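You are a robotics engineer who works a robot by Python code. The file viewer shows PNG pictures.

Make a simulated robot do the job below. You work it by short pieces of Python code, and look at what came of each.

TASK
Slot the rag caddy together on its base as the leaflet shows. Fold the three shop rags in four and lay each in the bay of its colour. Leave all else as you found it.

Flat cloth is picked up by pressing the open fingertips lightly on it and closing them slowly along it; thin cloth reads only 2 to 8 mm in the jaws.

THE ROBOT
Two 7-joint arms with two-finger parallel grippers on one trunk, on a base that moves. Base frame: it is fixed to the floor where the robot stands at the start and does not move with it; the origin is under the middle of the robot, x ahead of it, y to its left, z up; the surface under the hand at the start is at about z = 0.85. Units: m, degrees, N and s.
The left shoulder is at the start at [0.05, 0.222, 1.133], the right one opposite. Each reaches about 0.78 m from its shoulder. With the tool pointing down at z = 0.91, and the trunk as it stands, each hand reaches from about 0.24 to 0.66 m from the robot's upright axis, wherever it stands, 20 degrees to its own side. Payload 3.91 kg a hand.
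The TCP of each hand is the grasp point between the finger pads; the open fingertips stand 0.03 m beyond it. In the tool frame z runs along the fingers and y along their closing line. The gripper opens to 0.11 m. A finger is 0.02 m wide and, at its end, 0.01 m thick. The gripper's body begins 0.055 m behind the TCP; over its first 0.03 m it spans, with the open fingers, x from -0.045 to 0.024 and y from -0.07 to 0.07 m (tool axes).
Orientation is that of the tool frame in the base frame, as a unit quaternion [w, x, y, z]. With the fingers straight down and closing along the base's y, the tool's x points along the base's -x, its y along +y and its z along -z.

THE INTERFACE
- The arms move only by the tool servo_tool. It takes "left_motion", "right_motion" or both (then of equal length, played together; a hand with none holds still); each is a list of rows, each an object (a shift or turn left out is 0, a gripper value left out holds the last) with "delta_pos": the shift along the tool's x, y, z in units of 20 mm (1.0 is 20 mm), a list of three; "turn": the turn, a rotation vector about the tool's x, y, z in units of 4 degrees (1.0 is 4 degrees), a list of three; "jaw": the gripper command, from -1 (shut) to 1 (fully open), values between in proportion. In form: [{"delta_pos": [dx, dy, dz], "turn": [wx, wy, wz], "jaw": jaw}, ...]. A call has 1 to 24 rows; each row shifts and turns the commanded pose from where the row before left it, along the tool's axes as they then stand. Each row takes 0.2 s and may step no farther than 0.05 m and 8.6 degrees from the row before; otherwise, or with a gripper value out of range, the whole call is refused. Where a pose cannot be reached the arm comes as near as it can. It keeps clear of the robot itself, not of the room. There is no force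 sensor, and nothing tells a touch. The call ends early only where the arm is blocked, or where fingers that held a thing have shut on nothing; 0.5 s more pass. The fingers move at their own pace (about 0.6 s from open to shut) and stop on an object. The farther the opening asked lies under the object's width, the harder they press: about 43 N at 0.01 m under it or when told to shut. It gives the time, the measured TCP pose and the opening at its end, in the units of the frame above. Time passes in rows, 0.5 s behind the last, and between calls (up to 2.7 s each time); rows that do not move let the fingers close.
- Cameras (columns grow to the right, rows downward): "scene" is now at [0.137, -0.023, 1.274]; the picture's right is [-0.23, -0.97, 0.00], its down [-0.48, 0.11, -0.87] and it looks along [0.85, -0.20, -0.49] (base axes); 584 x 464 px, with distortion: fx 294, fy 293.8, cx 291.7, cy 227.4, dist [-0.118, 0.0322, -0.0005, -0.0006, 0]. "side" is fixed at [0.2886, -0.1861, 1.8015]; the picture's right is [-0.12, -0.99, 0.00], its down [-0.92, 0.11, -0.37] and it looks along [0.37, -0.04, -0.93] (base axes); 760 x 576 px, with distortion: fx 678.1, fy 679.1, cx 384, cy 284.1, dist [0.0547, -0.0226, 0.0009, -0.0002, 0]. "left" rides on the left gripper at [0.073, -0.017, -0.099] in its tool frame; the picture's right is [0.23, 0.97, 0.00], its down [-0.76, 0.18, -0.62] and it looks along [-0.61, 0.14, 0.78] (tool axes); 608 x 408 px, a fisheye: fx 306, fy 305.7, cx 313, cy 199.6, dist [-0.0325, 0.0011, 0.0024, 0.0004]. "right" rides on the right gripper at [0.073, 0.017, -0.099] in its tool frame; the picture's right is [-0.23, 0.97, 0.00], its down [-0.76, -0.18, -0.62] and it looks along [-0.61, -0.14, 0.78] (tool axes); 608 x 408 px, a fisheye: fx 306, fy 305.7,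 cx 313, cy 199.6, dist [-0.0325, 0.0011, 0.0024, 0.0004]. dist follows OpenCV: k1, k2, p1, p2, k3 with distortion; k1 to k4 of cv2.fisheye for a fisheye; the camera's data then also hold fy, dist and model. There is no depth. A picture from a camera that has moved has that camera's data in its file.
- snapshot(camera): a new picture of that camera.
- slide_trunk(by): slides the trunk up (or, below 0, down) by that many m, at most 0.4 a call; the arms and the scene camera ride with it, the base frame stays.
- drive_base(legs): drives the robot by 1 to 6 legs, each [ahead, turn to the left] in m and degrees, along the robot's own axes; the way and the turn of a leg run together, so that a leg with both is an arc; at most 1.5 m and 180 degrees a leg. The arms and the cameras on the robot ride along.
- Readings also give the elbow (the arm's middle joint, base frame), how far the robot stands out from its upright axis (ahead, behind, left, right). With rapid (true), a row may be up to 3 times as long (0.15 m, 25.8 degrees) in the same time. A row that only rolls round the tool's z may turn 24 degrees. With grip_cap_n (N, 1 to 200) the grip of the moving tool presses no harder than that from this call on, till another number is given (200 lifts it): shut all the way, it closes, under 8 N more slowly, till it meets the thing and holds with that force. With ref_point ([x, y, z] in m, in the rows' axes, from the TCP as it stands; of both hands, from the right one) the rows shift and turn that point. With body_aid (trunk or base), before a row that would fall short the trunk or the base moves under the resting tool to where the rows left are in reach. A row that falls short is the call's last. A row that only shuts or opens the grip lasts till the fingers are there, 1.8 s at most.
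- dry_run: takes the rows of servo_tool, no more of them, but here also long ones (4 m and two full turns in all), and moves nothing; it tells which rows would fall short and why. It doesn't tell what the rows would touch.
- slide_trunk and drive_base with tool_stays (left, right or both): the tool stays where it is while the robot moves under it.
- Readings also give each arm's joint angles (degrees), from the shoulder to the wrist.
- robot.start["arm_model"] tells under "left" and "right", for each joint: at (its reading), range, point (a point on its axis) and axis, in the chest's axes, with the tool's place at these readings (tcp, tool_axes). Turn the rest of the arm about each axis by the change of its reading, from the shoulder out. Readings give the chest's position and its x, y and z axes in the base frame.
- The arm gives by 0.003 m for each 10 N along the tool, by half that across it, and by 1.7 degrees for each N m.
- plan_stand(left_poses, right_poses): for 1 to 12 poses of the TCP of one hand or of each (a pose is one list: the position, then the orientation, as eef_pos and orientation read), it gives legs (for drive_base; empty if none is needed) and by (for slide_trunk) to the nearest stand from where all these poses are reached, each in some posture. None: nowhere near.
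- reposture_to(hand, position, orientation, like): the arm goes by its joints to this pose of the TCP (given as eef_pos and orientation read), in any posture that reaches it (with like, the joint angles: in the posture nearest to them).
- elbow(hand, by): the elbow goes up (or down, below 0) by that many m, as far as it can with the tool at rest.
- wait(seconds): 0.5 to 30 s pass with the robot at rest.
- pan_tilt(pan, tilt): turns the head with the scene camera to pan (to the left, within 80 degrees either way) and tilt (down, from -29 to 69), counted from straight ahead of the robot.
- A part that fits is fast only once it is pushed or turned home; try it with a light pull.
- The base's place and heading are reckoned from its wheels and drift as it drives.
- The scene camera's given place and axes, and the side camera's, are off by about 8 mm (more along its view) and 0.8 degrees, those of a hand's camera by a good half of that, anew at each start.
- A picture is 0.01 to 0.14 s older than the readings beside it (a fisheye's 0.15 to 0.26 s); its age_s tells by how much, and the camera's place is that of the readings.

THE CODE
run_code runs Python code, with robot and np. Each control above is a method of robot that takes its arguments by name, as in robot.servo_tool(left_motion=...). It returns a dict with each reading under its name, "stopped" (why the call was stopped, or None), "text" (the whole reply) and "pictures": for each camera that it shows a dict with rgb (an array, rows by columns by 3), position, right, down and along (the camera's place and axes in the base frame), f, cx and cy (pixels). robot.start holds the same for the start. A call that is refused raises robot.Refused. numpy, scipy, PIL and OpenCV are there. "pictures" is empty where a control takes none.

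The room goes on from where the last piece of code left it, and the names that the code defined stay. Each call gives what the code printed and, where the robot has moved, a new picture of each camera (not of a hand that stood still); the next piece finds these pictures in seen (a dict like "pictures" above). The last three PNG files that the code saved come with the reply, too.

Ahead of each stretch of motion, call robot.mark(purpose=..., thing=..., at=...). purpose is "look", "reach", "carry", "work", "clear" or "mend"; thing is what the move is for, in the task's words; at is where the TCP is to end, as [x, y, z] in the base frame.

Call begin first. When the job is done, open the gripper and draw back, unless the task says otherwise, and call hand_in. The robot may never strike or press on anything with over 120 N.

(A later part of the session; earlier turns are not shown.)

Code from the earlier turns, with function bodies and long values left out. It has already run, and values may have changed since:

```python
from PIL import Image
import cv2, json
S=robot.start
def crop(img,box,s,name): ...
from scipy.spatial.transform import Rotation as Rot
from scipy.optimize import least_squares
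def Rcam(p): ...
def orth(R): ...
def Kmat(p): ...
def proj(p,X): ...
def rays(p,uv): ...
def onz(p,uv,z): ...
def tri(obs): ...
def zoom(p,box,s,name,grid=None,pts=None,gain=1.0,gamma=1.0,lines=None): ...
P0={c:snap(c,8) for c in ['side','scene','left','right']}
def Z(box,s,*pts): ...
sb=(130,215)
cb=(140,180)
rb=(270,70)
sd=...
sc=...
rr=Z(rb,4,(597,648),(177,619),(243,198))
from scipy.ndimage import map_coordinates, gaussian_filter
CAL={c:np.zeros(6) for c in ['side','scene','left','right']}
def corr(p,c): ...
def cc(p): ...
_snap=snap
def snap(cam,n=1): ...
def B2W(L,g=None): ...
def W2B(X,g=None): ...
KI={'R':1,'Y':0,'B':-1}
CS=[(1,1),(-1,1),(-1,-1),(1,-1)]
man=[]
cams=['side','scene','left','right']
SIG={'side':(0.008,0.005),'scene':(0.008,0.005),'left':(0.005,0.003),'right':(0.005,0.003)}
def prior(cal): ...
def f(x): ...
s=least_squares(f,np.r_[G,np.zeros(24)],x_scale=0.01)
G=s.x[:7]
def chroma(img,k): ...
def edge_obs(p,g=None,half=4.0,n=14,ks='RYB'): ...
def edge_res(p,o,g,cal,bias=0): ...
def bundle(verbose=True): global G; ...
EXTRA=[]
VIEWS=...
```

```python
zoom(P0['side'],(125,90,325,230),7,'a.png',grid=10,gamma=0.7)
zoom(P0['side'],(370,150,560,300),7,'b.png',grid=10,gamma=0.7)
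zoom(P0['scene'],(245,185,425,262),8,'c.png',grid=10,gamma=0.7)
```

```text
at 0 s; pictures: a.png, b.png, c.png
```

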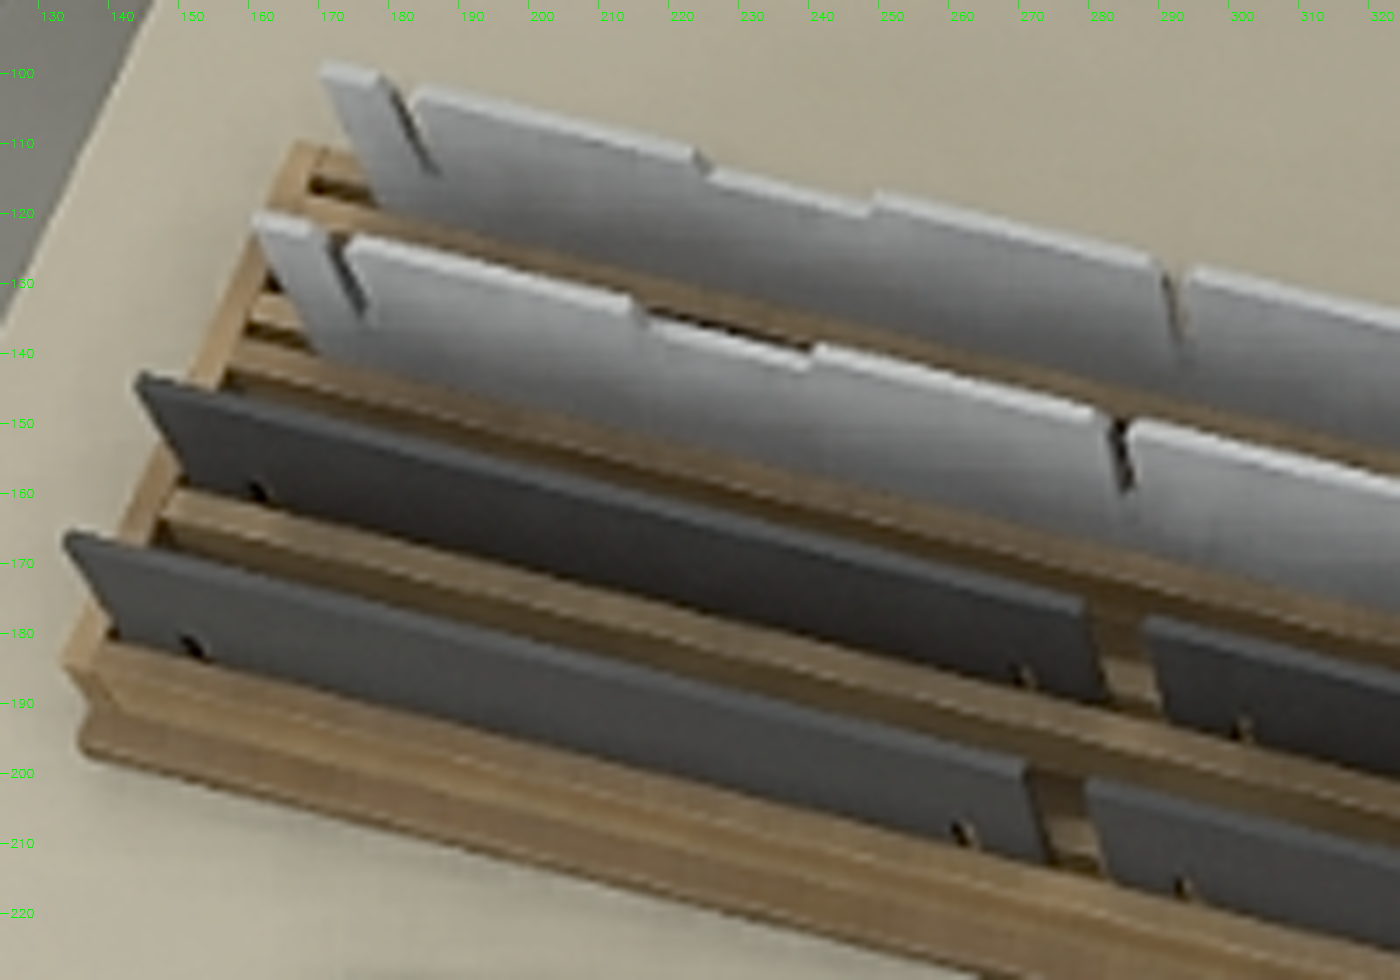

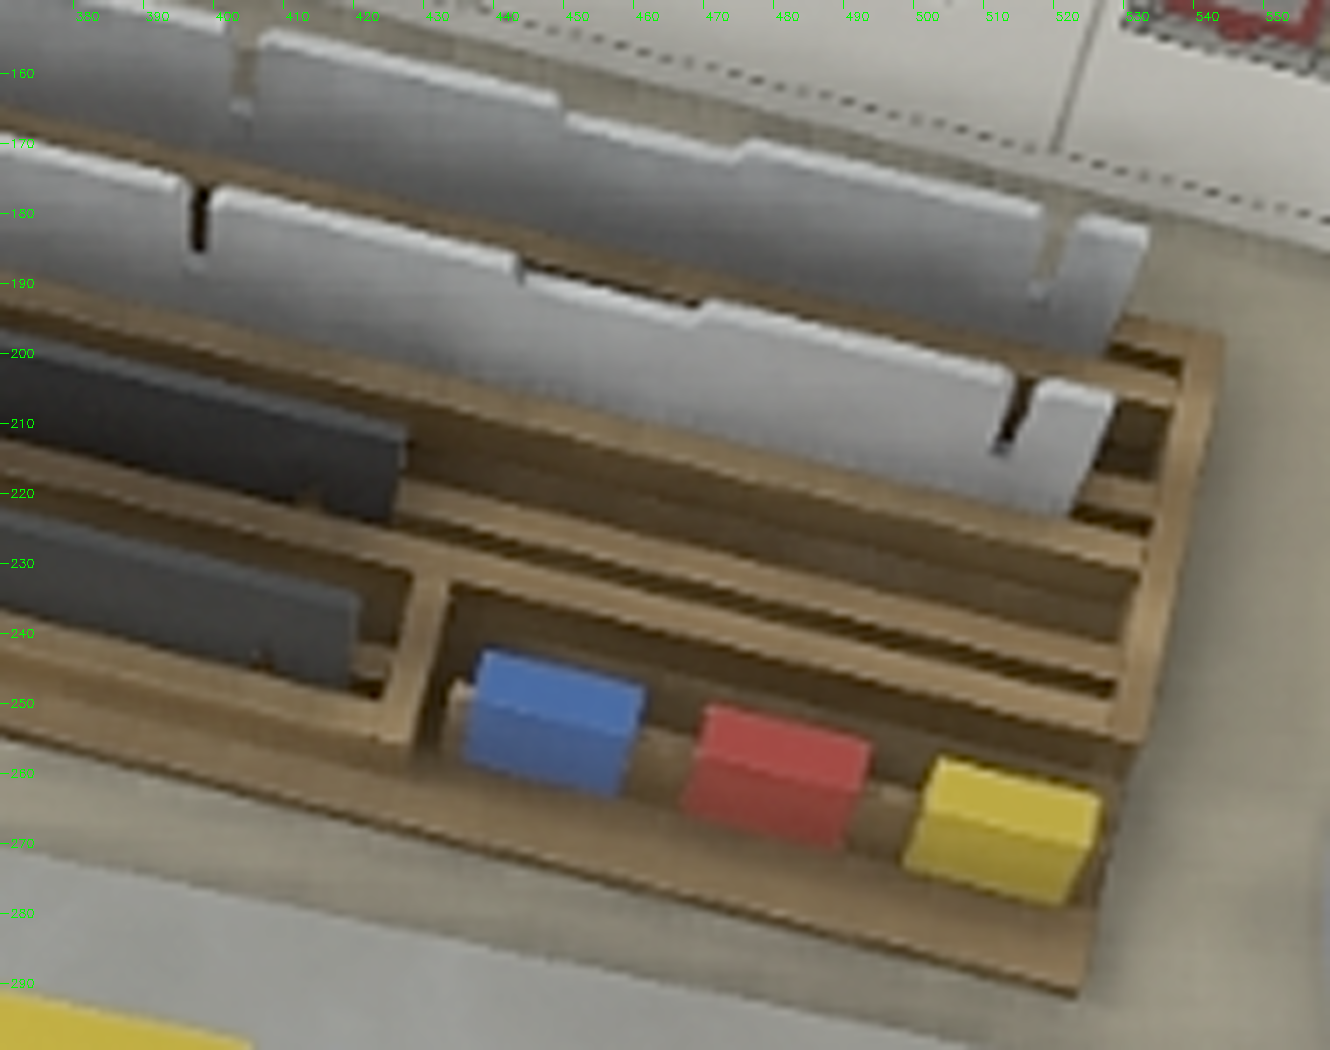

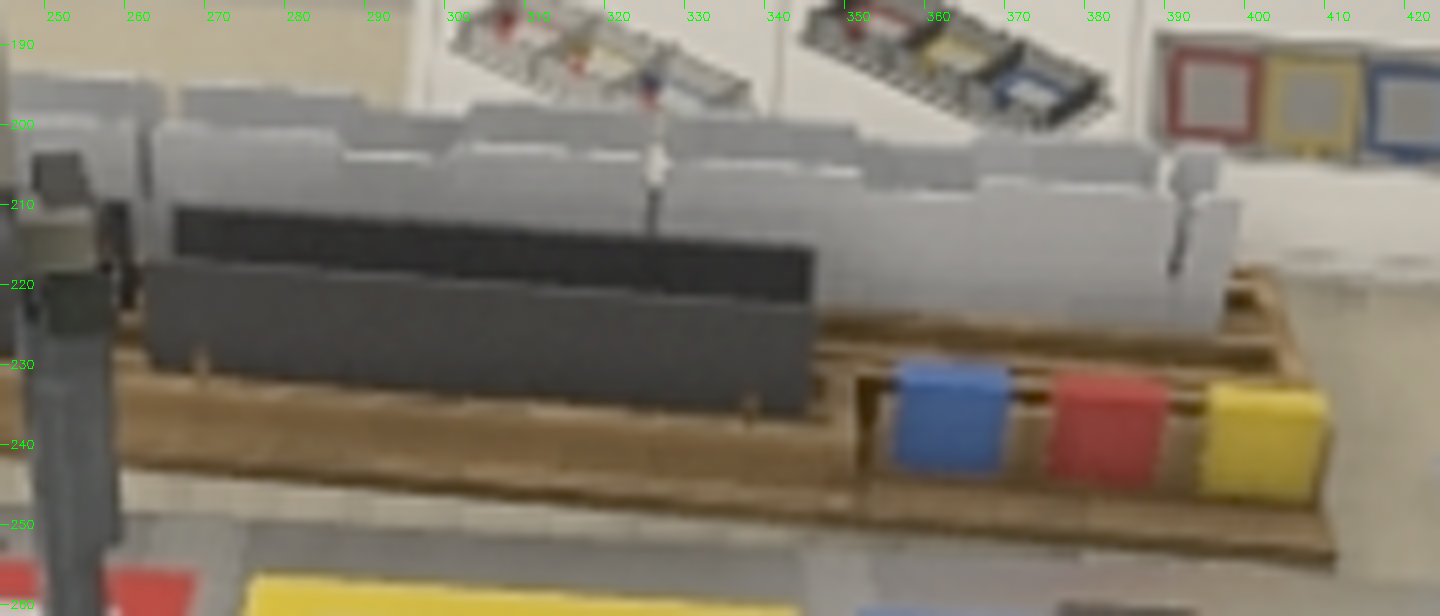

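```python
def cv(p): return corr(p,CAL[p['cam']]+p.get('d',0))
qs,qc=cv(P0['side']),cv(P0['scene'])
A=lambda *p:Z((125,90),7,*p);Bz=lambda *p:Z((370,150),7,*p);C=lambda *p:Z((245,185),8,*p)
for n,a,b in [('near long top right front',(1113,408),(1243,200)),('far long top right back',(1150,226),(1224,145)),('near long slot0 bottom',(1000,458),(1173,275)),
 ('near long notch left top',(518,268),(859,177)),('near long notch r',(706,316),(979,184)),('front dark right top back',(360,593),(816,300)),('back dark right top back',(408,424),(816,248)),
 ('yellow top front right',(1094,842),(1329,402)),('yellow top front left',(922,805),(1205,397)),('yellow bottom left',(902,870),(1199,495)),('yellow bot right',(1064,907),(1316,501)),
 ('blue top fl',(474,698),(897,377)),('blue top fr',(637,735),(1010,381)),('red fl',(697,753),(1052,386)),('red fr',(864,790),(1168,391)),('rack corner',(1080,995),(1337,561)),('dark slot top',(264,650),(752,395))]:
    X,e=tri([(qs,Bz(a)[0]),(qc,C(b)[0])]);print(n,X.round(4),W2B(X).round(4),e)
for n,a,b in [('front dark2 left top back',(1089,776),(146,259)),('back dark2 left top',(1146,615),(173,205))]:
    X,e=tri([(qs,A(a)[0]),(qc,C(b)[0])]);print(n,X.round(4),W2B(X).round(4),e)
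for uv in Z(sb,3,(291,127),(371,141),(982,268),(1065,284),(916,622),(1003,640),(128,46),(1262,278)): print(W2B(onz(qs,uv,G[2])).round(4))
for uv in Z(cb,4,(63,513),(1303,604),(229,260),(1170,312)): print(W2B(onz(qc,uv,G[2])).round(4))
```

```text
near long top right front [ 0.7193 -0.4522  0.9352] [[-0.226   0.2283  0.0661]] [array([-0.1, -0.1]), array([0.1, 0. ])]
far long top right back [ 0.7598 -0.4687  0.9349] [[-0.2281  0.272   0.0658]] [array([0.2, 0.1]), array([-0.1, -0. ])]
near long slot0 bottom [ 0.7249 -0.435   0.9064] [[-0.2079  0.2279  0.0373]] [array([-0.3, -0.1]), array([0.2, 0. ])]
near long notch left top [ 0.7673 -0.3367  0.9331] [[-0.1012  0.2354  0.064 ]] [array([-0.2, -0.1]), array([0.1, 0. ])]
near long notch r [ 0.7512 -0.373   0.9342] [[-0.1407  0.2322  0.065 ]] [array([-0.5, -0.2]), array([0.3, 0.1])]
front dark right top back [ 0.6997 -0.2942  0.9282] [[-0.0833  0.1576  0.059 ]] [array([-0.3, -0.1]), array([0.2, 0. ])]
back dark right top back [ 0.7384 -0.3102  0.9244] [[-0.0856  0.1994  0.0553]] [array([-0.1, -0. ]), array([0.1, 0. ])]
yellow top front right [ 0.6352 -0.4366  0.9099] [[-0.239   0.1437  0.0408]] [array([-0.2, -0.1]), array([0.1, 0. ])]
yellow top front left [ 0.6486 -0.4032  0.9082] [[-0.203   0.1454  0.0391]] [array([-0.8, -0.4]), array([0.5, 0.1])]
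yellow bottom left [ 0.6475 -0.4058  0.8734] [[-0.2059  0.1452  0.0042]] [array([0.1, 0. ]), array([-0., -0.])]
yellow bot right [ 0.6342 -0.4381  0.8749] [[-0.2408  0.1433  0.0057]] [array([0.5, 0.3]), array([-0.3, -0.1])]
blue top fl [ 0.6832 -0.3165  0.9073] [[-0.1098  0.1494  0.0382]] [array([-0.5, -0.2]), array([0.3, 0.1])]
blue top fr [ 0.6704 -0.3481  0.9089] [[-0.1439  0.1477  0.0398]] [array([-0.6, -0.3]), array([0.4, 0.1])]
red fl [ 0.6651 -0.3597  0.9086] [[-0.1565  0.1466  0.0395]] [array([-0.6, -0.3]), array([0.4, 0.1])]
red fr [ 0.6524 -0.3919  0.9098] [[-0.1912  0.1453  0.0406]] [array([-0.6, -0.3]), array([0.4, 0.1])]
rack corner [ 0.6196 -0.4405  0.8615] [[-0.2479  0.1303 -0.0076]] [array([-0., -0.]), array([0., 0.])]
dark slot top [ 0.7045 -0.2772  0.8942] [[-0.0657  0.1565  0.025 ]] [array([0.3, 0.1]), array([-0.2, -0. ])]
front dark2 left top back [ 0.7787 -0.0996  0.9253] [[0.1264 0.1679 0.0561]] [array([0.3, 0.1]), array([-0.2, -0. ])]
back dark2 left top [ 0.8159 -0.114   0.9246] [[0.1251 0.2077 0.0554]] [array([0.3, 0.1]), array([-0.2, -0. ])]
[[ 0.1948  0.0864 -0.    ]]
[[0.154  0.0877 0.    ]]
[[-0.1545  0.0871  0.    ]]
[[-0.1952  0.0877  0.    ]]
[[-0.1549 -0.0875  0.    ]]
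[[-0.1949 -0.0869  0.    ]]
[[0.2876 0.1114 0.    ]]
[[-0.2877  0.1113  0.    ]]
[[ 0.2836 -0.1138  0.    ]]
[[-0.2864 -0.1113  0.    ]]
[[0.2868 0.1076 0.    ]]
[[-0.291   0.1111  0.    ]]
at 0 s; pictures: none, as the robot has not moved
```

```python
robot.mark(purpose='look',thing='shop rags and the table',at=list(S['right_eef_pos']))
r=robot.pan_tilt(pan=-48,tilt=42)
print(r['text'])
p=snap('scene',4);Pr=p
zoom(p,(0,0,584,464),2,'a.png',grid=50)
zoom(P0['right'],(0,0,320,340),3,'b.png',grid=20)
```

```text
t: 1.4
left_eef_pos: [0.4654, 0.0177, 1.035]
left_orientation: [0.0, -0.001, 1.0, 0.0]
left_gripper_width: 0.1101
left_joint angles: [99.5, 13.8, -85.8, 80.8, -81.9, 97.8, -112.1]
left_elbow: [0.339, 0.274, 1.183]
right_eef_pos: [0.3558, -0.3865, 1.0767]
right_orientation: [0.0, 0.001, 1.0, 0.0]
right_gripper_width: 0.1101
right_joint angles: [-8.0, 114.3, 17.8, 109.2, -64.4, 90.0, -155.1]
right_elbow: [0.087, -0.491, 1.258]
trunk travel left (down, up): [-0.375, 0.107]
robot x, y, heading: [-0.004, -0.0013, 0.1]
stands out: [0.51, 0.29, 0.34, 0.56]
chest position: [-0.0, 0.0, 1.1334]
chest axes: [[1.0, 0.0, 0.0], [0.0, 1.0, 0.0], [0.0, 0.0, 1.0]]
head pan, tilt: [-47.9, 42.1]
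at 1 s; pictures: scene, side, a.png, b.png
```

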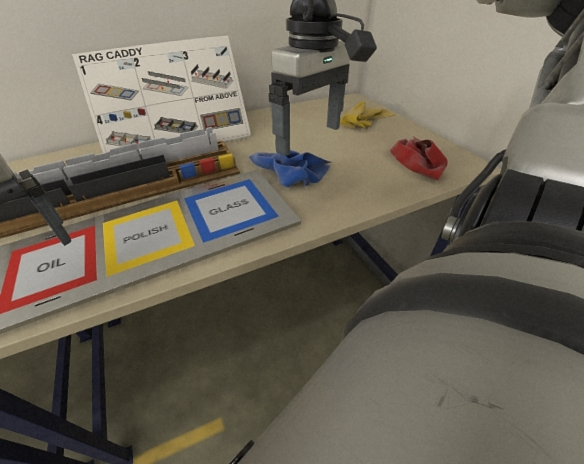

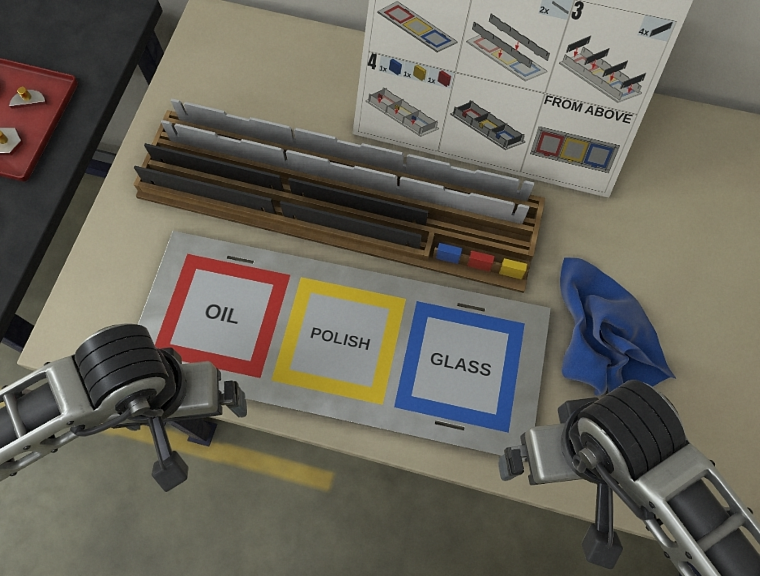

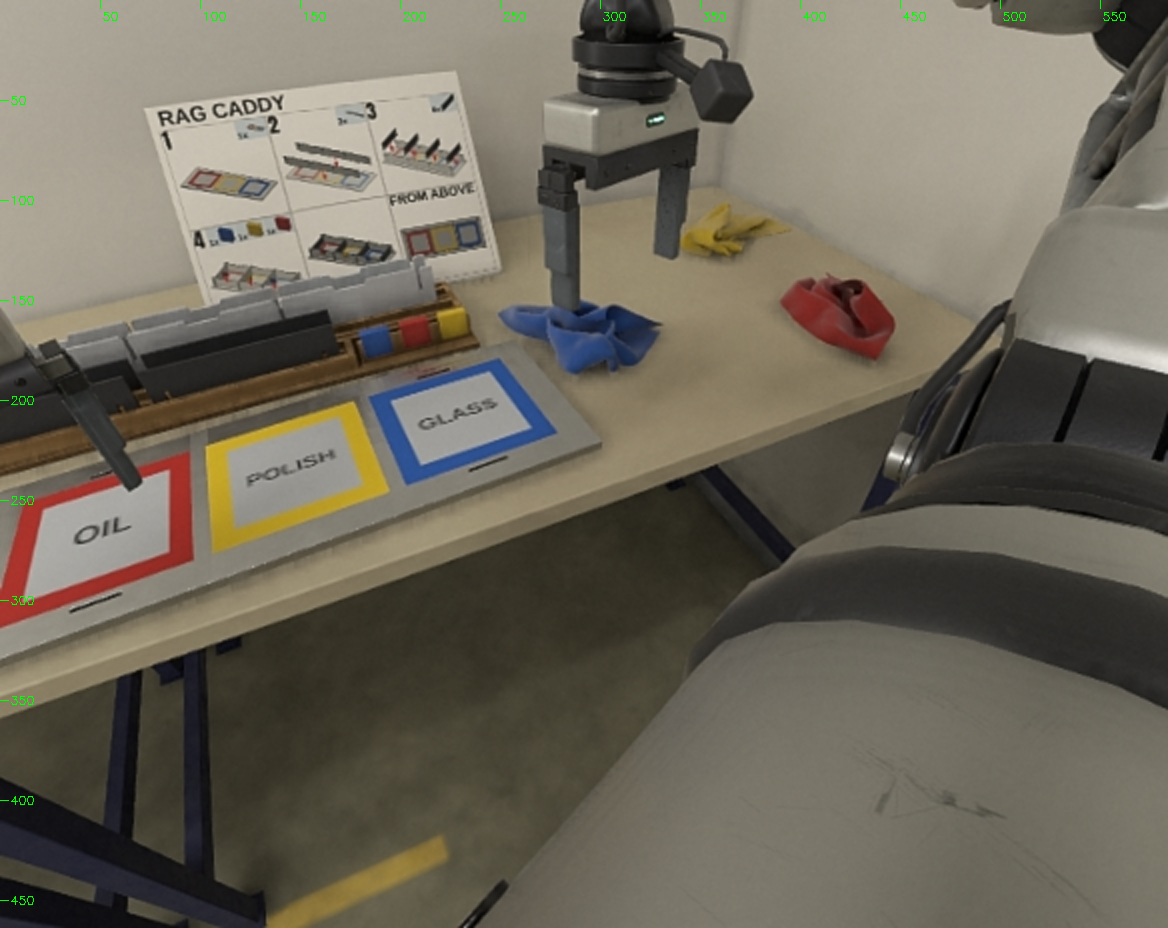

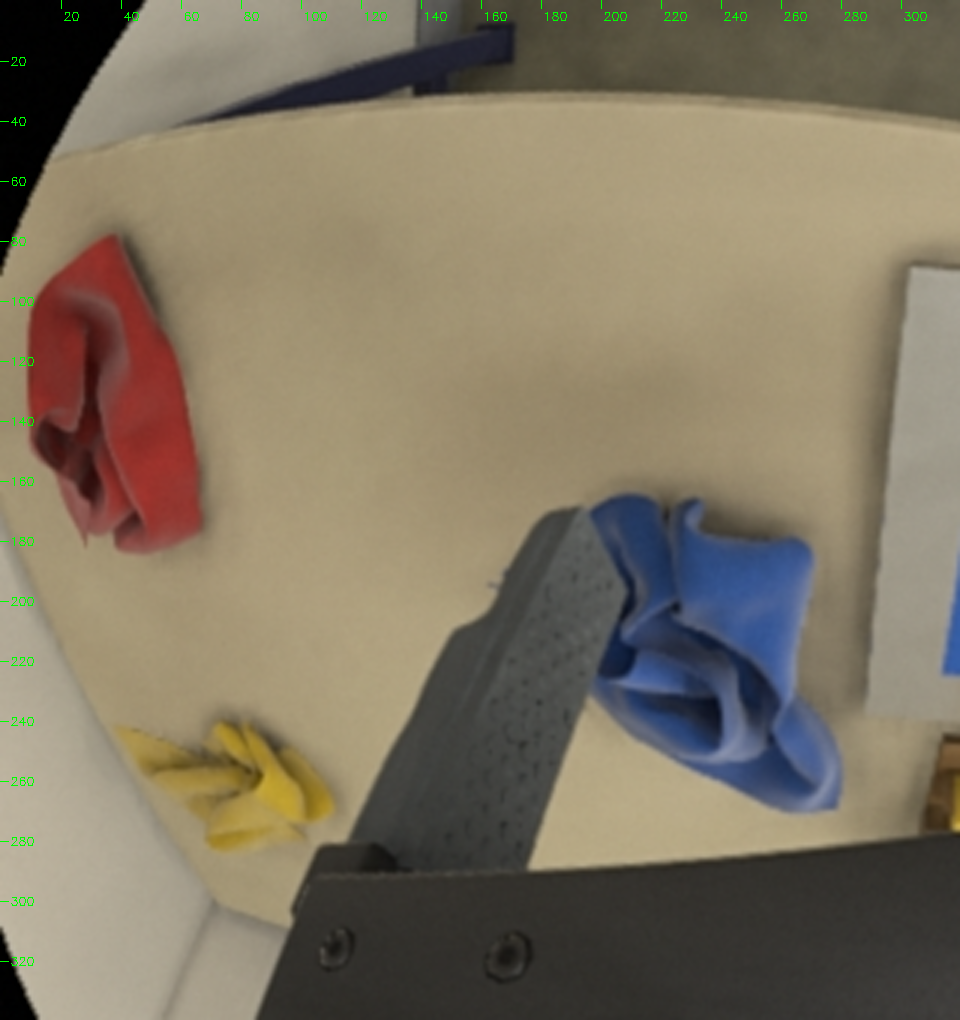

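```python
Pr['sig']=(0.003,0.001)
VIEWS.append((Pr,edge_obs(Pr)));bundle()
ZT=G[2]-0.010
def ortho(q,u0,u1,v0,v1,z,res=0.001,grid=0.1,g=None,gain=1.0,gamma=1.0,name=None,pts=None):
    # u decreasing to the right, v up
    us=np.arange(u1,u0,-res);vs=np.arange(v1,v0,-res)
    UU,VV=np.meshgrid(us,vs)
    X=B2W(np.stack([UU.ravel(),VV.ravel(),0*UU.ravel()],1),g);X[:,2]=z
    uv=proj(q,X).astype(np.float32)
    Xc=(X-q['position'])@orth(Rcam(q)).T
    bad=Xc[:,2]/np.linalg.norm(Xc,axis=1)<(0.1 if q['model']=='fisheye' else 0.55)
    uv[bad]=-10
    im=cv2.remap(q['rgb'],uv[:,0].reshape(UU.shape),uv[:,1].reshape(UU.shape),cv2.INTER_CUBIC)
    im=np.clip((im/255.)**gamma*gain*255,0,255).astype(np.uint8)
    if grid:
        ov=im.copy()
        for u in np.arange(np.ceil(u0/grid)*grid,u1,grid):
            a=int(round((u1-u)/res));cv2.line(ov,(a,0),(a,im.shape[0]),(0,255,0),1);cv2.putText(im,'%.3g'%round(u,4),(a+2,12),0,0.4,(0,255,0),1);cv2.putText(ov,'%.3g'%round(u,4),(a+2,12),0,0.4,(0,255,0),1)
        for v in np.arange(np.ceil(v0/grid)*grid,v1,grid):
            a=int(round((v1-v)/res));cv2.line(ov,(0,a),(im.shape[1],a),(0,255,0),1);cv2.putText(im,'%.3g'%round(v,4),(2,a-2),0,0.4,(0,255,0),1);cv2.putText(ov,'%.3g'%round(v,4),(2,a-2),0,0.4,(0,255,0),1)
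        im=cv2.addWeighted(im,0.8,ov,0.2,0)
    if pts is not None:
        for u,v in pts: cv2.drawMarker(im,(int(round((u1-u)/res)),int(round((v1-v)/res))),(255,0,255),cv2.MARKER_CROSS,11,1)
    if name: Image.fromarray(im).save(name)
    return im
ortho(cv(Pr),-1.3,0.6,-0.45,0.7,ZT,0.0015,name='a.png');
ortho(cv(P0['right']),-1.3,0.6,-0.45,0.7,ZT,0.0015,name='b.png');
ortho(cv(P0['side']),-1.3,0.6,-0.45,0.7,ZT,0.0015,name='c.png');
print(W2B([0,0,0]))
for uv in [(265,922),(445,850),(170,680)]: print('floor',W2B(onz(cv(Pr),np.array(uv)/2,0)))
for uv in [(205,440),(332,485)]: print('floor',W2B(onz(qs,uv,0)))
for uv in [(168,15)]: print('floor',W2B(onz(cv(P0['right']),uv,0)))
for uv in [(362,65),(385,86)]: print('floor',W2B(onz(cv(P0['left']),uv,0)))
```

```text
side [-0.35  0.29  0.07] [ 2.  -2.1 -1.6] sd [0.13 0.11 0.18] [2.1 3.  3.8] bias -0.0
scene [-0.3 -0.3 -0.1] [  3.    9.4 -13.9] sd [0.17 0.17 0.11] [1.7 2.5 2.3] bias -0.04
left [-0.71 -0.45  0.38] [ 0.4 -0.3  1.4] sd [0.08 0.14 0.15] [1.7 1.8 3.2] bias -0.03
right [-0.4   0.48 -0.33] [ 0.7  0.3 -2.6] sd [0.12 0.16 0.15] [2.2 2.  2.9] bias -0.14
G [ 0.57839 -0.16324  0.86755 -0.33563  0.17562  0.07977  0.05938] -19.23 sd mm [3.23 1.96 3.92 3.26 1.17 0.54 0.41]
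side 319 0.05 [-0.  0.  0.] [ 0. -0. -0.]
scene 240 0.04 [-0.01  0.   -0.01] [0.1 0.1 0. ]
left 268 0.07 [-0.02 -0.01  0.01] [ 0. -0.  0.]
right 202 0.11 [-0.01  0.01 -0.01] [ 0.  0. -0.]
scene 230 0.06 [ 0.02 -0.05  0.04] [-0.4  0.1 -0.2]
[[-0.03636663 -0.5998841  -0.86754593]]
floor [[ 0.37378892 -0.10204608 -0.86754593]]
floor [[ 0.04342132 -0.13443322 -0.86754593]]
floor [[ 0.51461069  0.48803898 -0.86754593]]
floor [[ 0.38660275 -0.09569602 -0.86754593]]
floor [[ 0.03733899 -0.13528616 -0.86754593]]
floor [[-0.8484678  -0.12909146 -0.86754593]]
floor [[ 0.39273561 -0.09337299 -0.86754593]]
floor [[ 0.51701499 -0.07557619 -0.86754593]]
at 1 s; pictures: a.png, b.png, c.png
```

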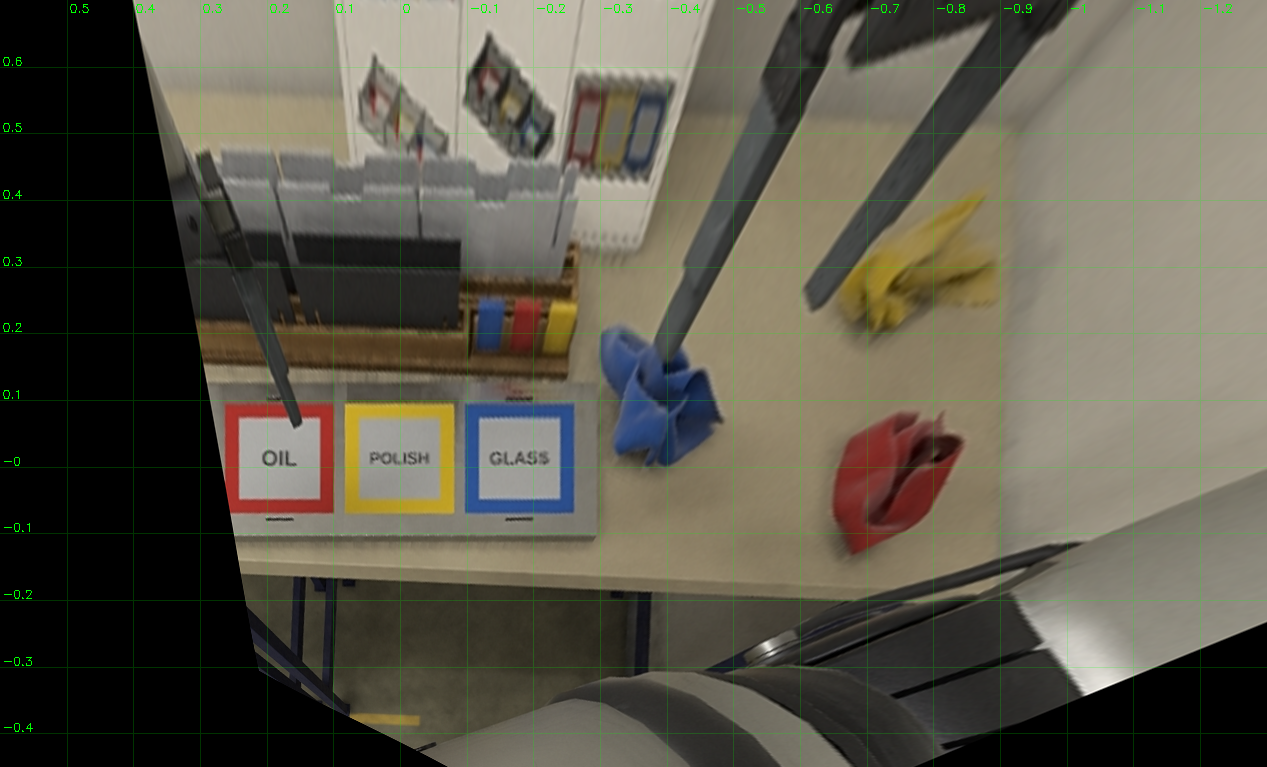

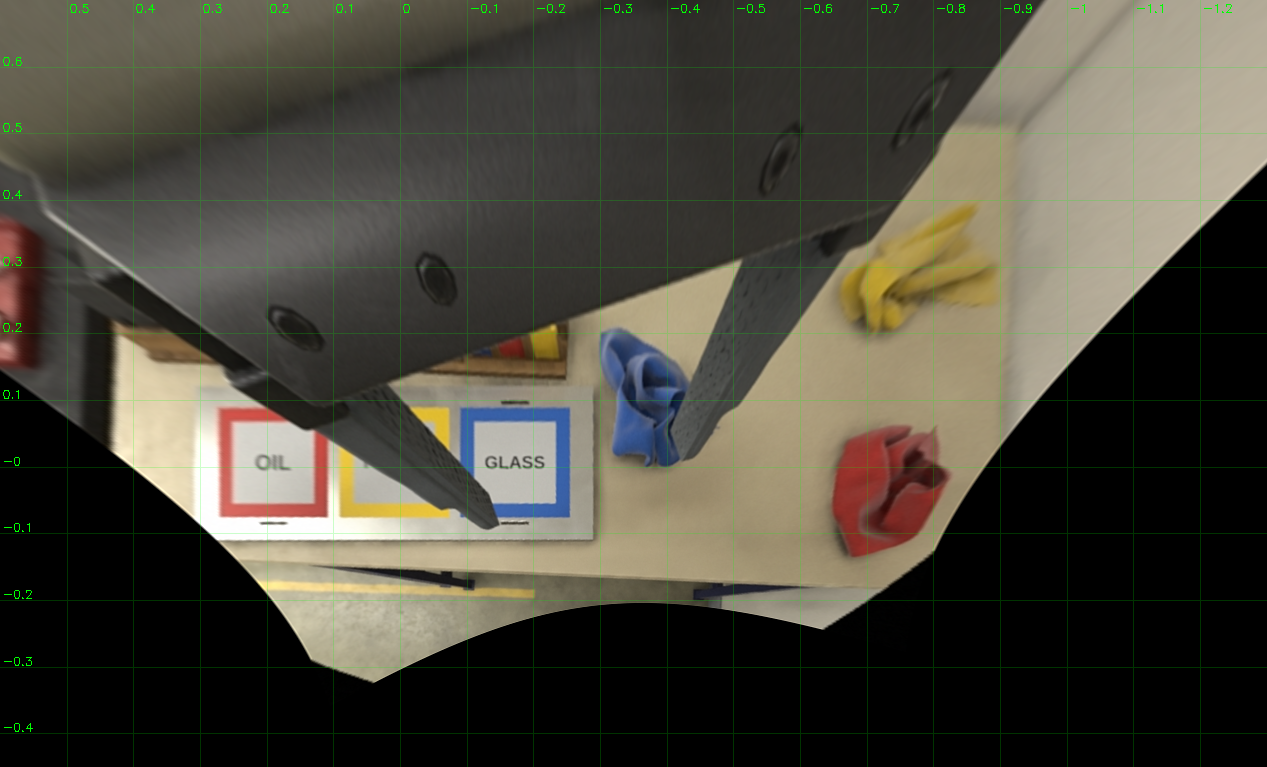

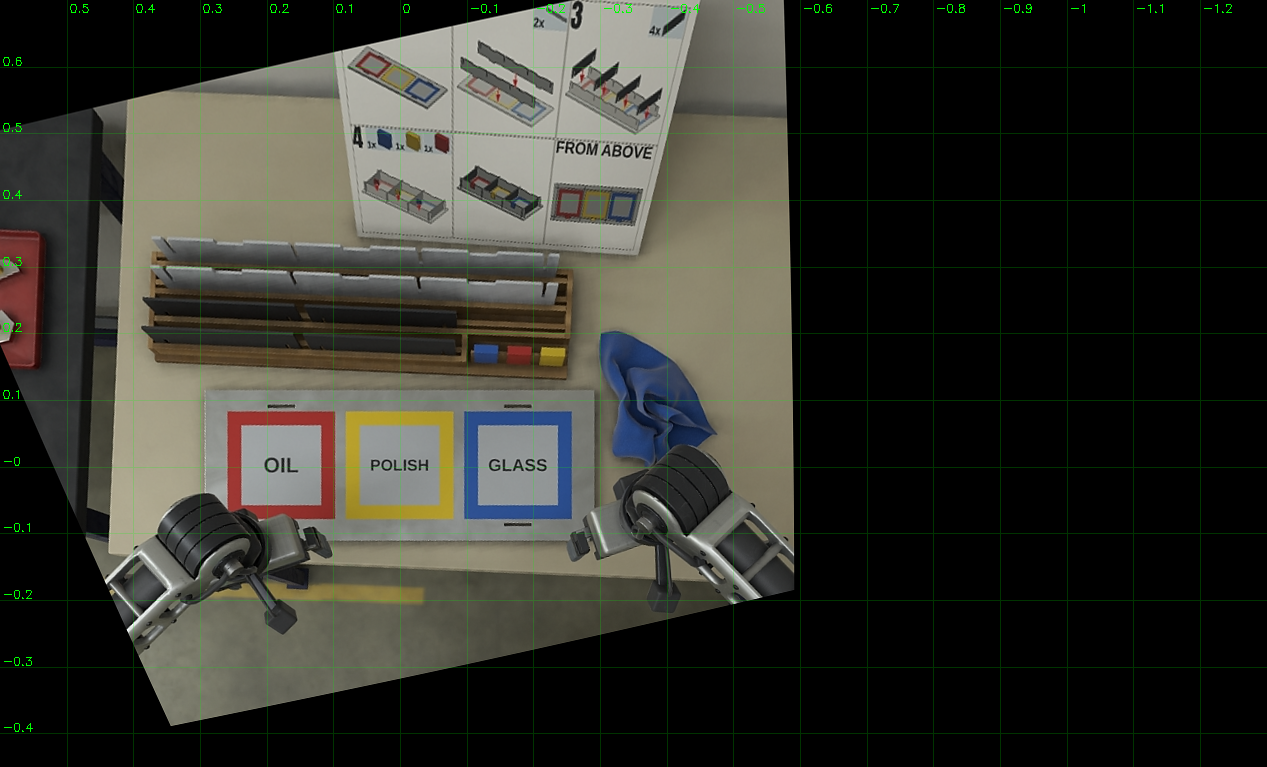

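```python
robot.mark(purpose='look',thing='room between the robot and the table',at=list(S['left_eef_pos']))
r=robot.pan_tilt(pan=0,tilt=69)
p=snap('scene',4);Pd=p
zoom(p,(0,0,584,464),2,'a.png',grid=50,gamma=0.7)
print({k:v for k,v in p.items() if k!='rgb'})
AM=S['arm_model']
def fk(h,q,full=False):
    m=AM[h];R=np.eye(3);t=np.zeros(3);pts=[];axs=[]
    for i in range(7):
        ax=np.array(m['axis'][i]);ax=ax/np.linalg.norm(ax);pt=np.array(m['point'][i])
        pts.append(R@pt+t);axs.append(R@ax)
        Ri=Rot.from_rotvec(ax*np.radians(q[i]-m['at'][i])).as_matrix()
        t=R@(pt-Ri@pt)+t;R=R@Ri
    P=R@np.array(m['tcp'])+t;Rt=R@orth(np.array(m['tool_axes']).T)
    return (P,Rt,np.array(pts),np.array(axs)) if full else (P,Rt)
for h in ['left','right']:
    P,Rt,pts,axs=fk(h,[0,0,0,0,0,0,0],True);print(h,P.round(3),Rt.round(2),pts.round(3),axs.round(2))
```

```text
{'position': array([9.9700e-02, 1.0000e-04, 1.2173e+00]), 'right': array([ 0.0015, -1.    ,  0.    ]), 'down': array([-0.9319, -0.0014, -0.3627]), 'along': array([ 3.627e-01,  5.000e-04, -9.319e-01]), 'f': 294.0, 'cx': 291.7, 'cy': 227.4, 'fy': 293.8, 'dist': array([-0.118 ,  0.0322, -0.0005, -0.0006,  0.    ]), 'model': 'radial', 'age_s': 0.039, 'cam': 'scene'}
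left [ 0.05   0.222 -0.776] [[-1.  0.  0.]
 [ 0.  1.  0.]
 [-0.  0. -1.]] [[ 0.05   0.158  0.   ]
 [ 0.05   0.222  0.   ]
 [ 0.05   0.222 -0.089]
 [ 0.07   0.222 -0.298]
 [ 0.05   0.222 -0.39 ]
 [ 0.05   0.222 -0.586]
 [ 0.05   0.222 -0.641]] [[ 0. -1.  0.]
 [ 1.  0. -0.]
 [ 0. -0.  1.]
 [ 0. -1. -0.]
 [-0. -0.  1.]
 [-0. -1.  0.]
 [-0. -0.  1.]]
right [ 0.05  -0.222 -0.776] [[-1.  0. -0.]
 [ 0.  1. -0.]
 [ 0. -0. -1.]] [[ 0.05  -0.158  0.   ]
 [ 0.05  -0.222  0.   ]
 [ 0.05  -0.222 -0.089]
 [ 0.07  -0.222 -0.298]
 [ 0.05  -0.222 -0.39 ]
 [ 0.05  -0.222 -0.586]
 [ 0.05  -0.222 -0.641]] [[ 0. -1.  0.]
 [-1.  0.  0.]
 [-0. -0. -1.]
 [-0. -1.  0.]
 [-0. -0. -1.]
 [-0. -1.  0.]
 [-0. -0. -1.]]
at 3 s; pictures: scene, side, a.png
```

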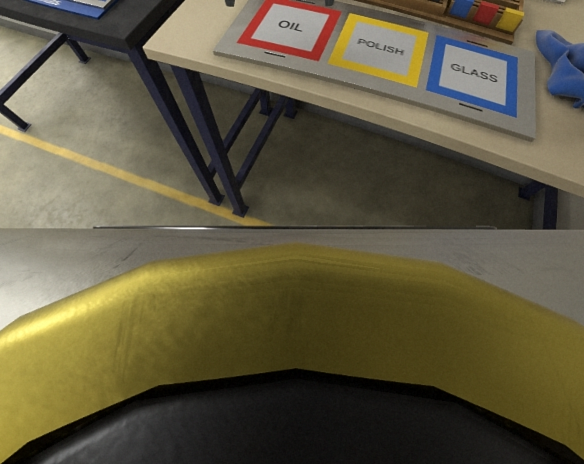

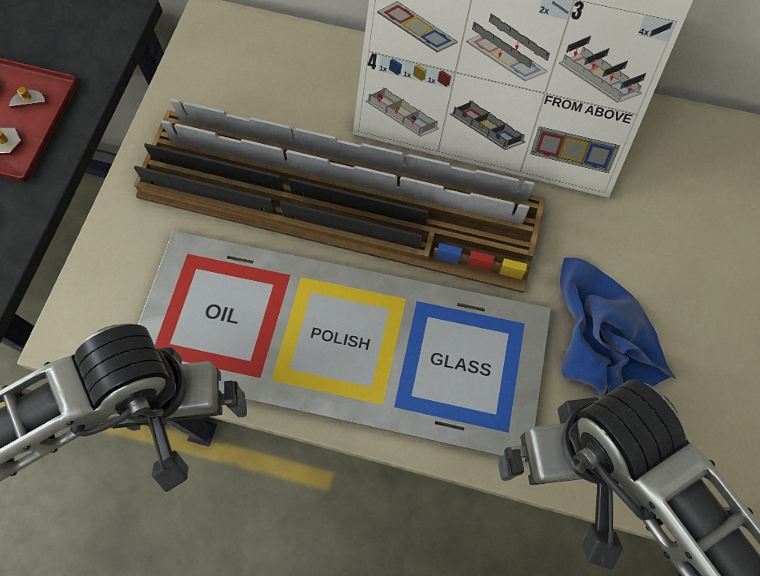

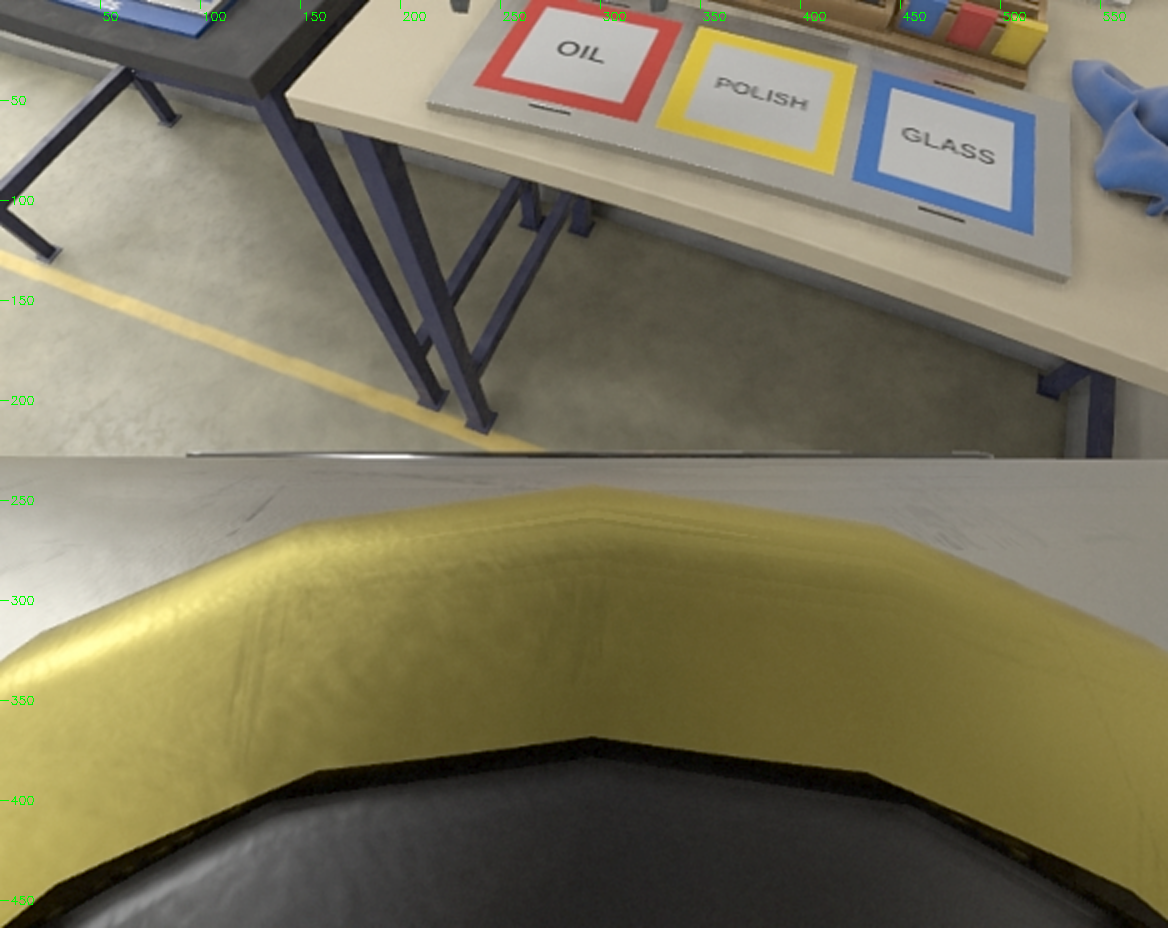

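```python
Pd['sig']=(0.003,0.001)
VIEWS.append((Pd,edge_obs(Pd)));bundle(False)
qs,qc,qr=cv(P0['side']),cv(P0['scene']),cv(Pr)
Lf=lambda *p:Z((280,105),7,*p);La=lambda *p:Z((340,0),4,*p)
for n,a,b in [('bottom right',(1075,790),(1070,810)),('mid line right',(1187,456),(1078,482)),('panel3 top left',(935,3),(779,172)),('mid line left',(118,205),(148,428)),('panel 3 top right',(1347,84),(1091,190))]:
    X,e=tri([(qs,La(a)[0]),(qc,Lf(b)[0])]);print(n,W2B(X).round(4),e)
for n,a,b in [('top left',(144,108),(163,78)),('top right',(457,70),(1113,126))]:
    X,e=tri([(qr,Z((0,0),2,a)[0]),(qc,Lf(b)[0])]);print(n,W2B(X).round(4),e)
LIM=np.array(AM['left']['range'])
def ik(h,P,R,q0,elbow_w=0.0,iters=100):
    q=np.array(q0,float)
    for it in range(iters):
        p,Rt,pts,axs=fk(h,q,True)
        e=np.r_[P-p,0.3*Rot.from_matrix(R@Rt.T).as_rotvec()]
        if np.linalg.norm(e)<1e-5: break
        J=np.vstack([np.cross(axs,p-pts).T,0.3*axs.T])
        free=np.ones(7,bool)
        for k in range(3):
            Jf=J*free
            dq=np.degrees(Jf.T@np.linalg.solve(Jf@Jf.T+1e-4*np.eye(6),e))
            hit=((q>=LIM[:,1]-1e-6)&(dq>0))|((q<=LIM[:,0]+1e-6)&(dq<0))
            if not hit.any(): break
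            free&=~hit
        m=np.abs(dq).max()
        if m>10: dq*=10/m
        q=np.clip(q+dq,LIM[:,0],LIM[:,1])
    return q,np.linalg.norm(e)
def Rdown(yaw):
    # yaw=0: tool x along -X ; degrees about vertical
    return Rot.from_euler('z',yaw,degrees=True).as_matrix()@np.diag([-1.,1,-1])
def iks(h,P,R,n=24):
    # analytic family over the elbow swivel (chest frame)
    s=1 if h=='left' else -1
    Sh=np.array([0.05,0.2222*s,0]);W=P-R[:,2]*0.19;d=np.linalg.norm(W-Sh)
    out=[]
    a=np.hypot(0.298,0.02);b=np.hypot(0.288,0.02)
    if d>a+b: return out
    q4=np.degrees(np.arccos(np.clip((d*d-a*a-b*b)/(2*a*b),-1,1))+np.arctan2(.02,.298)+np.arctan2(.02,.288))
    if q4>144: return out
    w=(W-Sh)/d;dn=np.array([0,0,-1.]);dn=dn-w*(dn@w);dn/=np.linalg.norm(dn);ou=np.cross(w,dn)*s
    # arm at zero shoulder
    c4,s4=np.cos(np.radians(q4)),np.sin(np.radians(q4))
    Ry=lambda t:Rot.from_rotvec([0,-np.radians(t),0]).as_matrix()
    E0=np.array([0.02,0,-0.298]);W0=E0+Ry(q4)@np.array([-0.02,0,-0.288]);w0=W0/np.linalg.norm(W0);e0=E0-w0*(E0@w0);e0/=np.linalg.norm(e0)
    for sw in np.linspace(-30,180,n):
        e=dn*np.cos(np.radians(sw))+ou*np.sin(np.radians(sw))
        R3=np.array([w,e,np.cross(w,e)]).T@np.array([w0,e0,np.cross(w0,e0)])
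        A1,A2,A3=Rot.from_matrix(R3).as_euler('YXZ',degrees=True)
        for (b1,b2,b3) in [(A1,A2,A3),(A1+180,180-A2,A3+180)]:
            wrap=lambda x:(x+180)%360-180
            q1,q2,q3=wrap(-b1),wrap(b2*s),wrap(b3*s)
            Rw=(R3@Ry(q4)).T@R@np.diag([-1.,1,-1])
            B1,B2,B3=Rot.from_matrix(Rw).as_euler('ZYZ',degrees=True)
            for (c1,c2,c3) in [(B1,B2,B3),(B1+180,-B2,B3+180)]:
                q=np.array([q1,q2,q3,q4,wrap(c1*s),-c2,wrap(c3*s)])
                if np.all(q>=LIM[:,0]) and np.all(q<=LIM[:,1]): out.append((sw,q))
    return out
o=iks('left',np.array([0.4654,0.0177,-0.0984]),Rdown(0))
for sw,q in o: print(round(sw),q.round(),fk('left',q)[0].round(3))
```

```text
G [ 0.58025 -0.16236  0.86279 -0.33661  0.17614  0.08002  0.05956] -19.287 sd mm [3.26 1.82 3.44 2.75 1.13 0.52 0.4 ]
bottom right [[-0.3553  0.314  -0.002 ]] [array([0.1, 0.1]), array([-0.1, -0. ])]
mid line right [[-0.3502  0.3797  0.1221]] [array([0.8, 0.4]), array([-0.4, -0.1])]
panel3 top left [[-0.2214  0.4545  0.2315]] [array([-0.1, -0. ]), array([0., 0.])]
mid line left [[0.0494 0.4113 0.1169]] [array([-0.8, -0.2]), array([0.4, 0.1])]
panel 3 top right [[-0.3558  0.448   0.2318]] [array([0., 0.]), array([-0., -0.])]
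top left [[0.0522 0.4931 0.2566]] [array([ 0. , -0.2]), array([-0.1,  0.1])]
top right [[-0.3847  0.5151  0.2492]] [array([-0. ,  0.2]), array([ 0.1, -0.2])]
70 [  86.   11.  -67.   81.   83. -111.   68.] [ 0.465  0.018 -0.098]
70 [  86.   11.  -67.   81.  -97.  111. -112.] [ 0.465  0.018 -0.098]
80 [  92.   13.  -75.   81.   90. -105.   68.] [ 0.465  0.018 -0.098]
80 [  92.   13.  -75.   81.  -90.  105. -112.] [ 0.465  0.018 -0.098]
89 [ 98.  14. -84.  81.  96. -99.  68.] [ 0.465  0.018 -0.098]
89 [  98.   14.  -84.   81.  -84.   99. -112.] [ 0.465  0.018 -0.098]
98 [104.  14. -92.  81. 103. -93.  67.] [ 0.465  0.018 -0.098]
98 [ 104.   14.  -92.   81.  -77.   93. -113.] [ 0.465  0.018 -0.099]
107 [ 110.   13. -101.   81.  110.  -88.   65.] [ 0.465  0.018 -0.099]
107 [ 110.   13. -101.   81.  -70.   88. -115.] [ 0.465  0.018 -0.099]
116 [ 116.   12. -109.   81.  117.  -82.   63.] [ 0.465  0.018 -0.099]
116 [ 116.   12. -109.   81.  -63.   82. -117.] [ 0.465  0.018 -0.099]
125 [ 121.   10. -117.   81.  125.  -77.   60.] [ 0.465  0.018 -0.099]
125 [ 121.   10. -117.   81.  -55.   77. -120.] [ 0.465  0.018 -0.099]
134 [ 126.    7. -125.   81.  133.  -72.   56.] [ 0.465  0.018 -0.099]
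134 [ 126.    7. -125.   81.  -47.   72. -124.] [ 0.465  0.018 -0.099]
143 [ 131.    3. -132.   81.  141.  -68.   51.] [ 0.465  0.018 -0.099]
143 [ 131.    3. -132.   81.  -39.   68. -129.] [ 0.465  0.018 -0.099]
153 [ 135.   -1. -139.   81.  150.  -65.   46.] [ 0.465  0.018 -0.099]
153 [ 135.   -1. -139.   81.  -30.   65. -134.] [ 0.465  0.018 -0.099]
162 [ 138.   -6. -146.   81.  160.  -62.   40.] [ 0.465  0.018 -0.099]
162 [ 138.   -6. -146.   81.  -20.   62. -140.] [ 0.465  0.018 -0.099]
at 3 s; pictures: none, as the robot has not moved
```

```python
ST={}
def upd(r):
    global LAST
    LAST=r
    for k,v in r.items():
        if k not in('text','pictures'): ST[k]=v
    return r
def q2R(q): return Rot.from_quat([q[1],q[2],q[3],q[0]]).as_matrix()
def R2q(R): x,y,z,w=Rot.from_matrix(R).as_quat(); return [w,x,y,z]
def pose(h): return np.array(ST[h+'_eef_pos'],float),q2R(ST[h+'_orientation'])
def show():
    print('t',ST['t'],'stopped',ST.get('stopped'),'base',ST['robot x, y, heading'],'chest',ST['chest position'])
    for h in('left','right'):
        P,R=pose(h);rv=Rot.from_matrix(R@Rdown(np.degrees(G[3])).T).as_euler('ZYX',degrees=True)
        print(' ',h,'B',W2B(P)[0].round(4),'z',P[2],'ypr',rv.round(2),'w',ST[h+'_gripper_width'],'q',ST[h+'_joint angles'],'elb',W2B(ST[h+'_elbow'])[0].round(2))
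robot.mark(purpose='reach',thing='long wall of the rag caddy',at=B2W([0.229,0.29,0.12])[0].round(3).tolist())
upd(robot.pan_tilt(pan=0,tilt=48))
r=upd(robot.drive_base(legs=[[0.28,-21.3]]))
print(r['text']);show();print(W2B(ST['chest position']))
```

```text
t: 6.4
left_eef_pos: [0.7178, -0.2041, 1.035]
left_orientation: [0.0, 0.184, 0.983, 0.0]
left_gripper_width: 0.1101
left_joint angles: [99.5, 13.8, -85.8, 80.8, -81.9, 97.8, -112.1]
left_elbow: [0.693, 0.0811, 1.183]
right_eef_pos: [0.4696, -0.5413, 1.0765]
right_orientation: [0.0, 0.185, 0.983, 0.0]
right_gripper_width: 0.1101
right_joint angles: [-8.0, 114.3, 17.8, 109.2, -64.4, 90.0, -155.2]
right_elbow: [0.181, -0.541, 1.258]
trunk travel left (down, up): [-0.375, 0.107]
robot x, y, heading: [0.2799, -0.0522, -21.1]
stands out: [0.51, 0.29, 0.34, 0.56]
chest position: [0.2779, -0.052, 1.1334]
chest axes: [[0.9322, -0.3621, -0.0002], [0.3621, 0.9322, 0.0], [0.0002, -0.0001, 1.0]]
head pan, tilt: [0.1, 48.0]
t 6.4 stopped None base [0.2799, -0.0522, -21.1] chest [0.2779, -0.052, 1.1334]
  left B [0.006  0.1436 0.1722] z 1.035 ypr [-1.92  0.    0.  ] w 0.1101 q [99.5, 13.8, -85.8, 80.8, -81.9, 97.8, -112.1] elb [0.27 0.03 0.32]
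  right B [-0.3942  0.0207  0.2137] z 1.0765 ypr [-2.03  0.    0.  ] w 0.1101 q [-8.0, 114.3, 17.8, 109.2, -64.4, 90.0, -155.2] elb [-0.49 -0.25  0.4 ]
[[ 0.00430549 -0.32183792  0.27061116]]
at 6 s; pictures: scene, right, left, side
```

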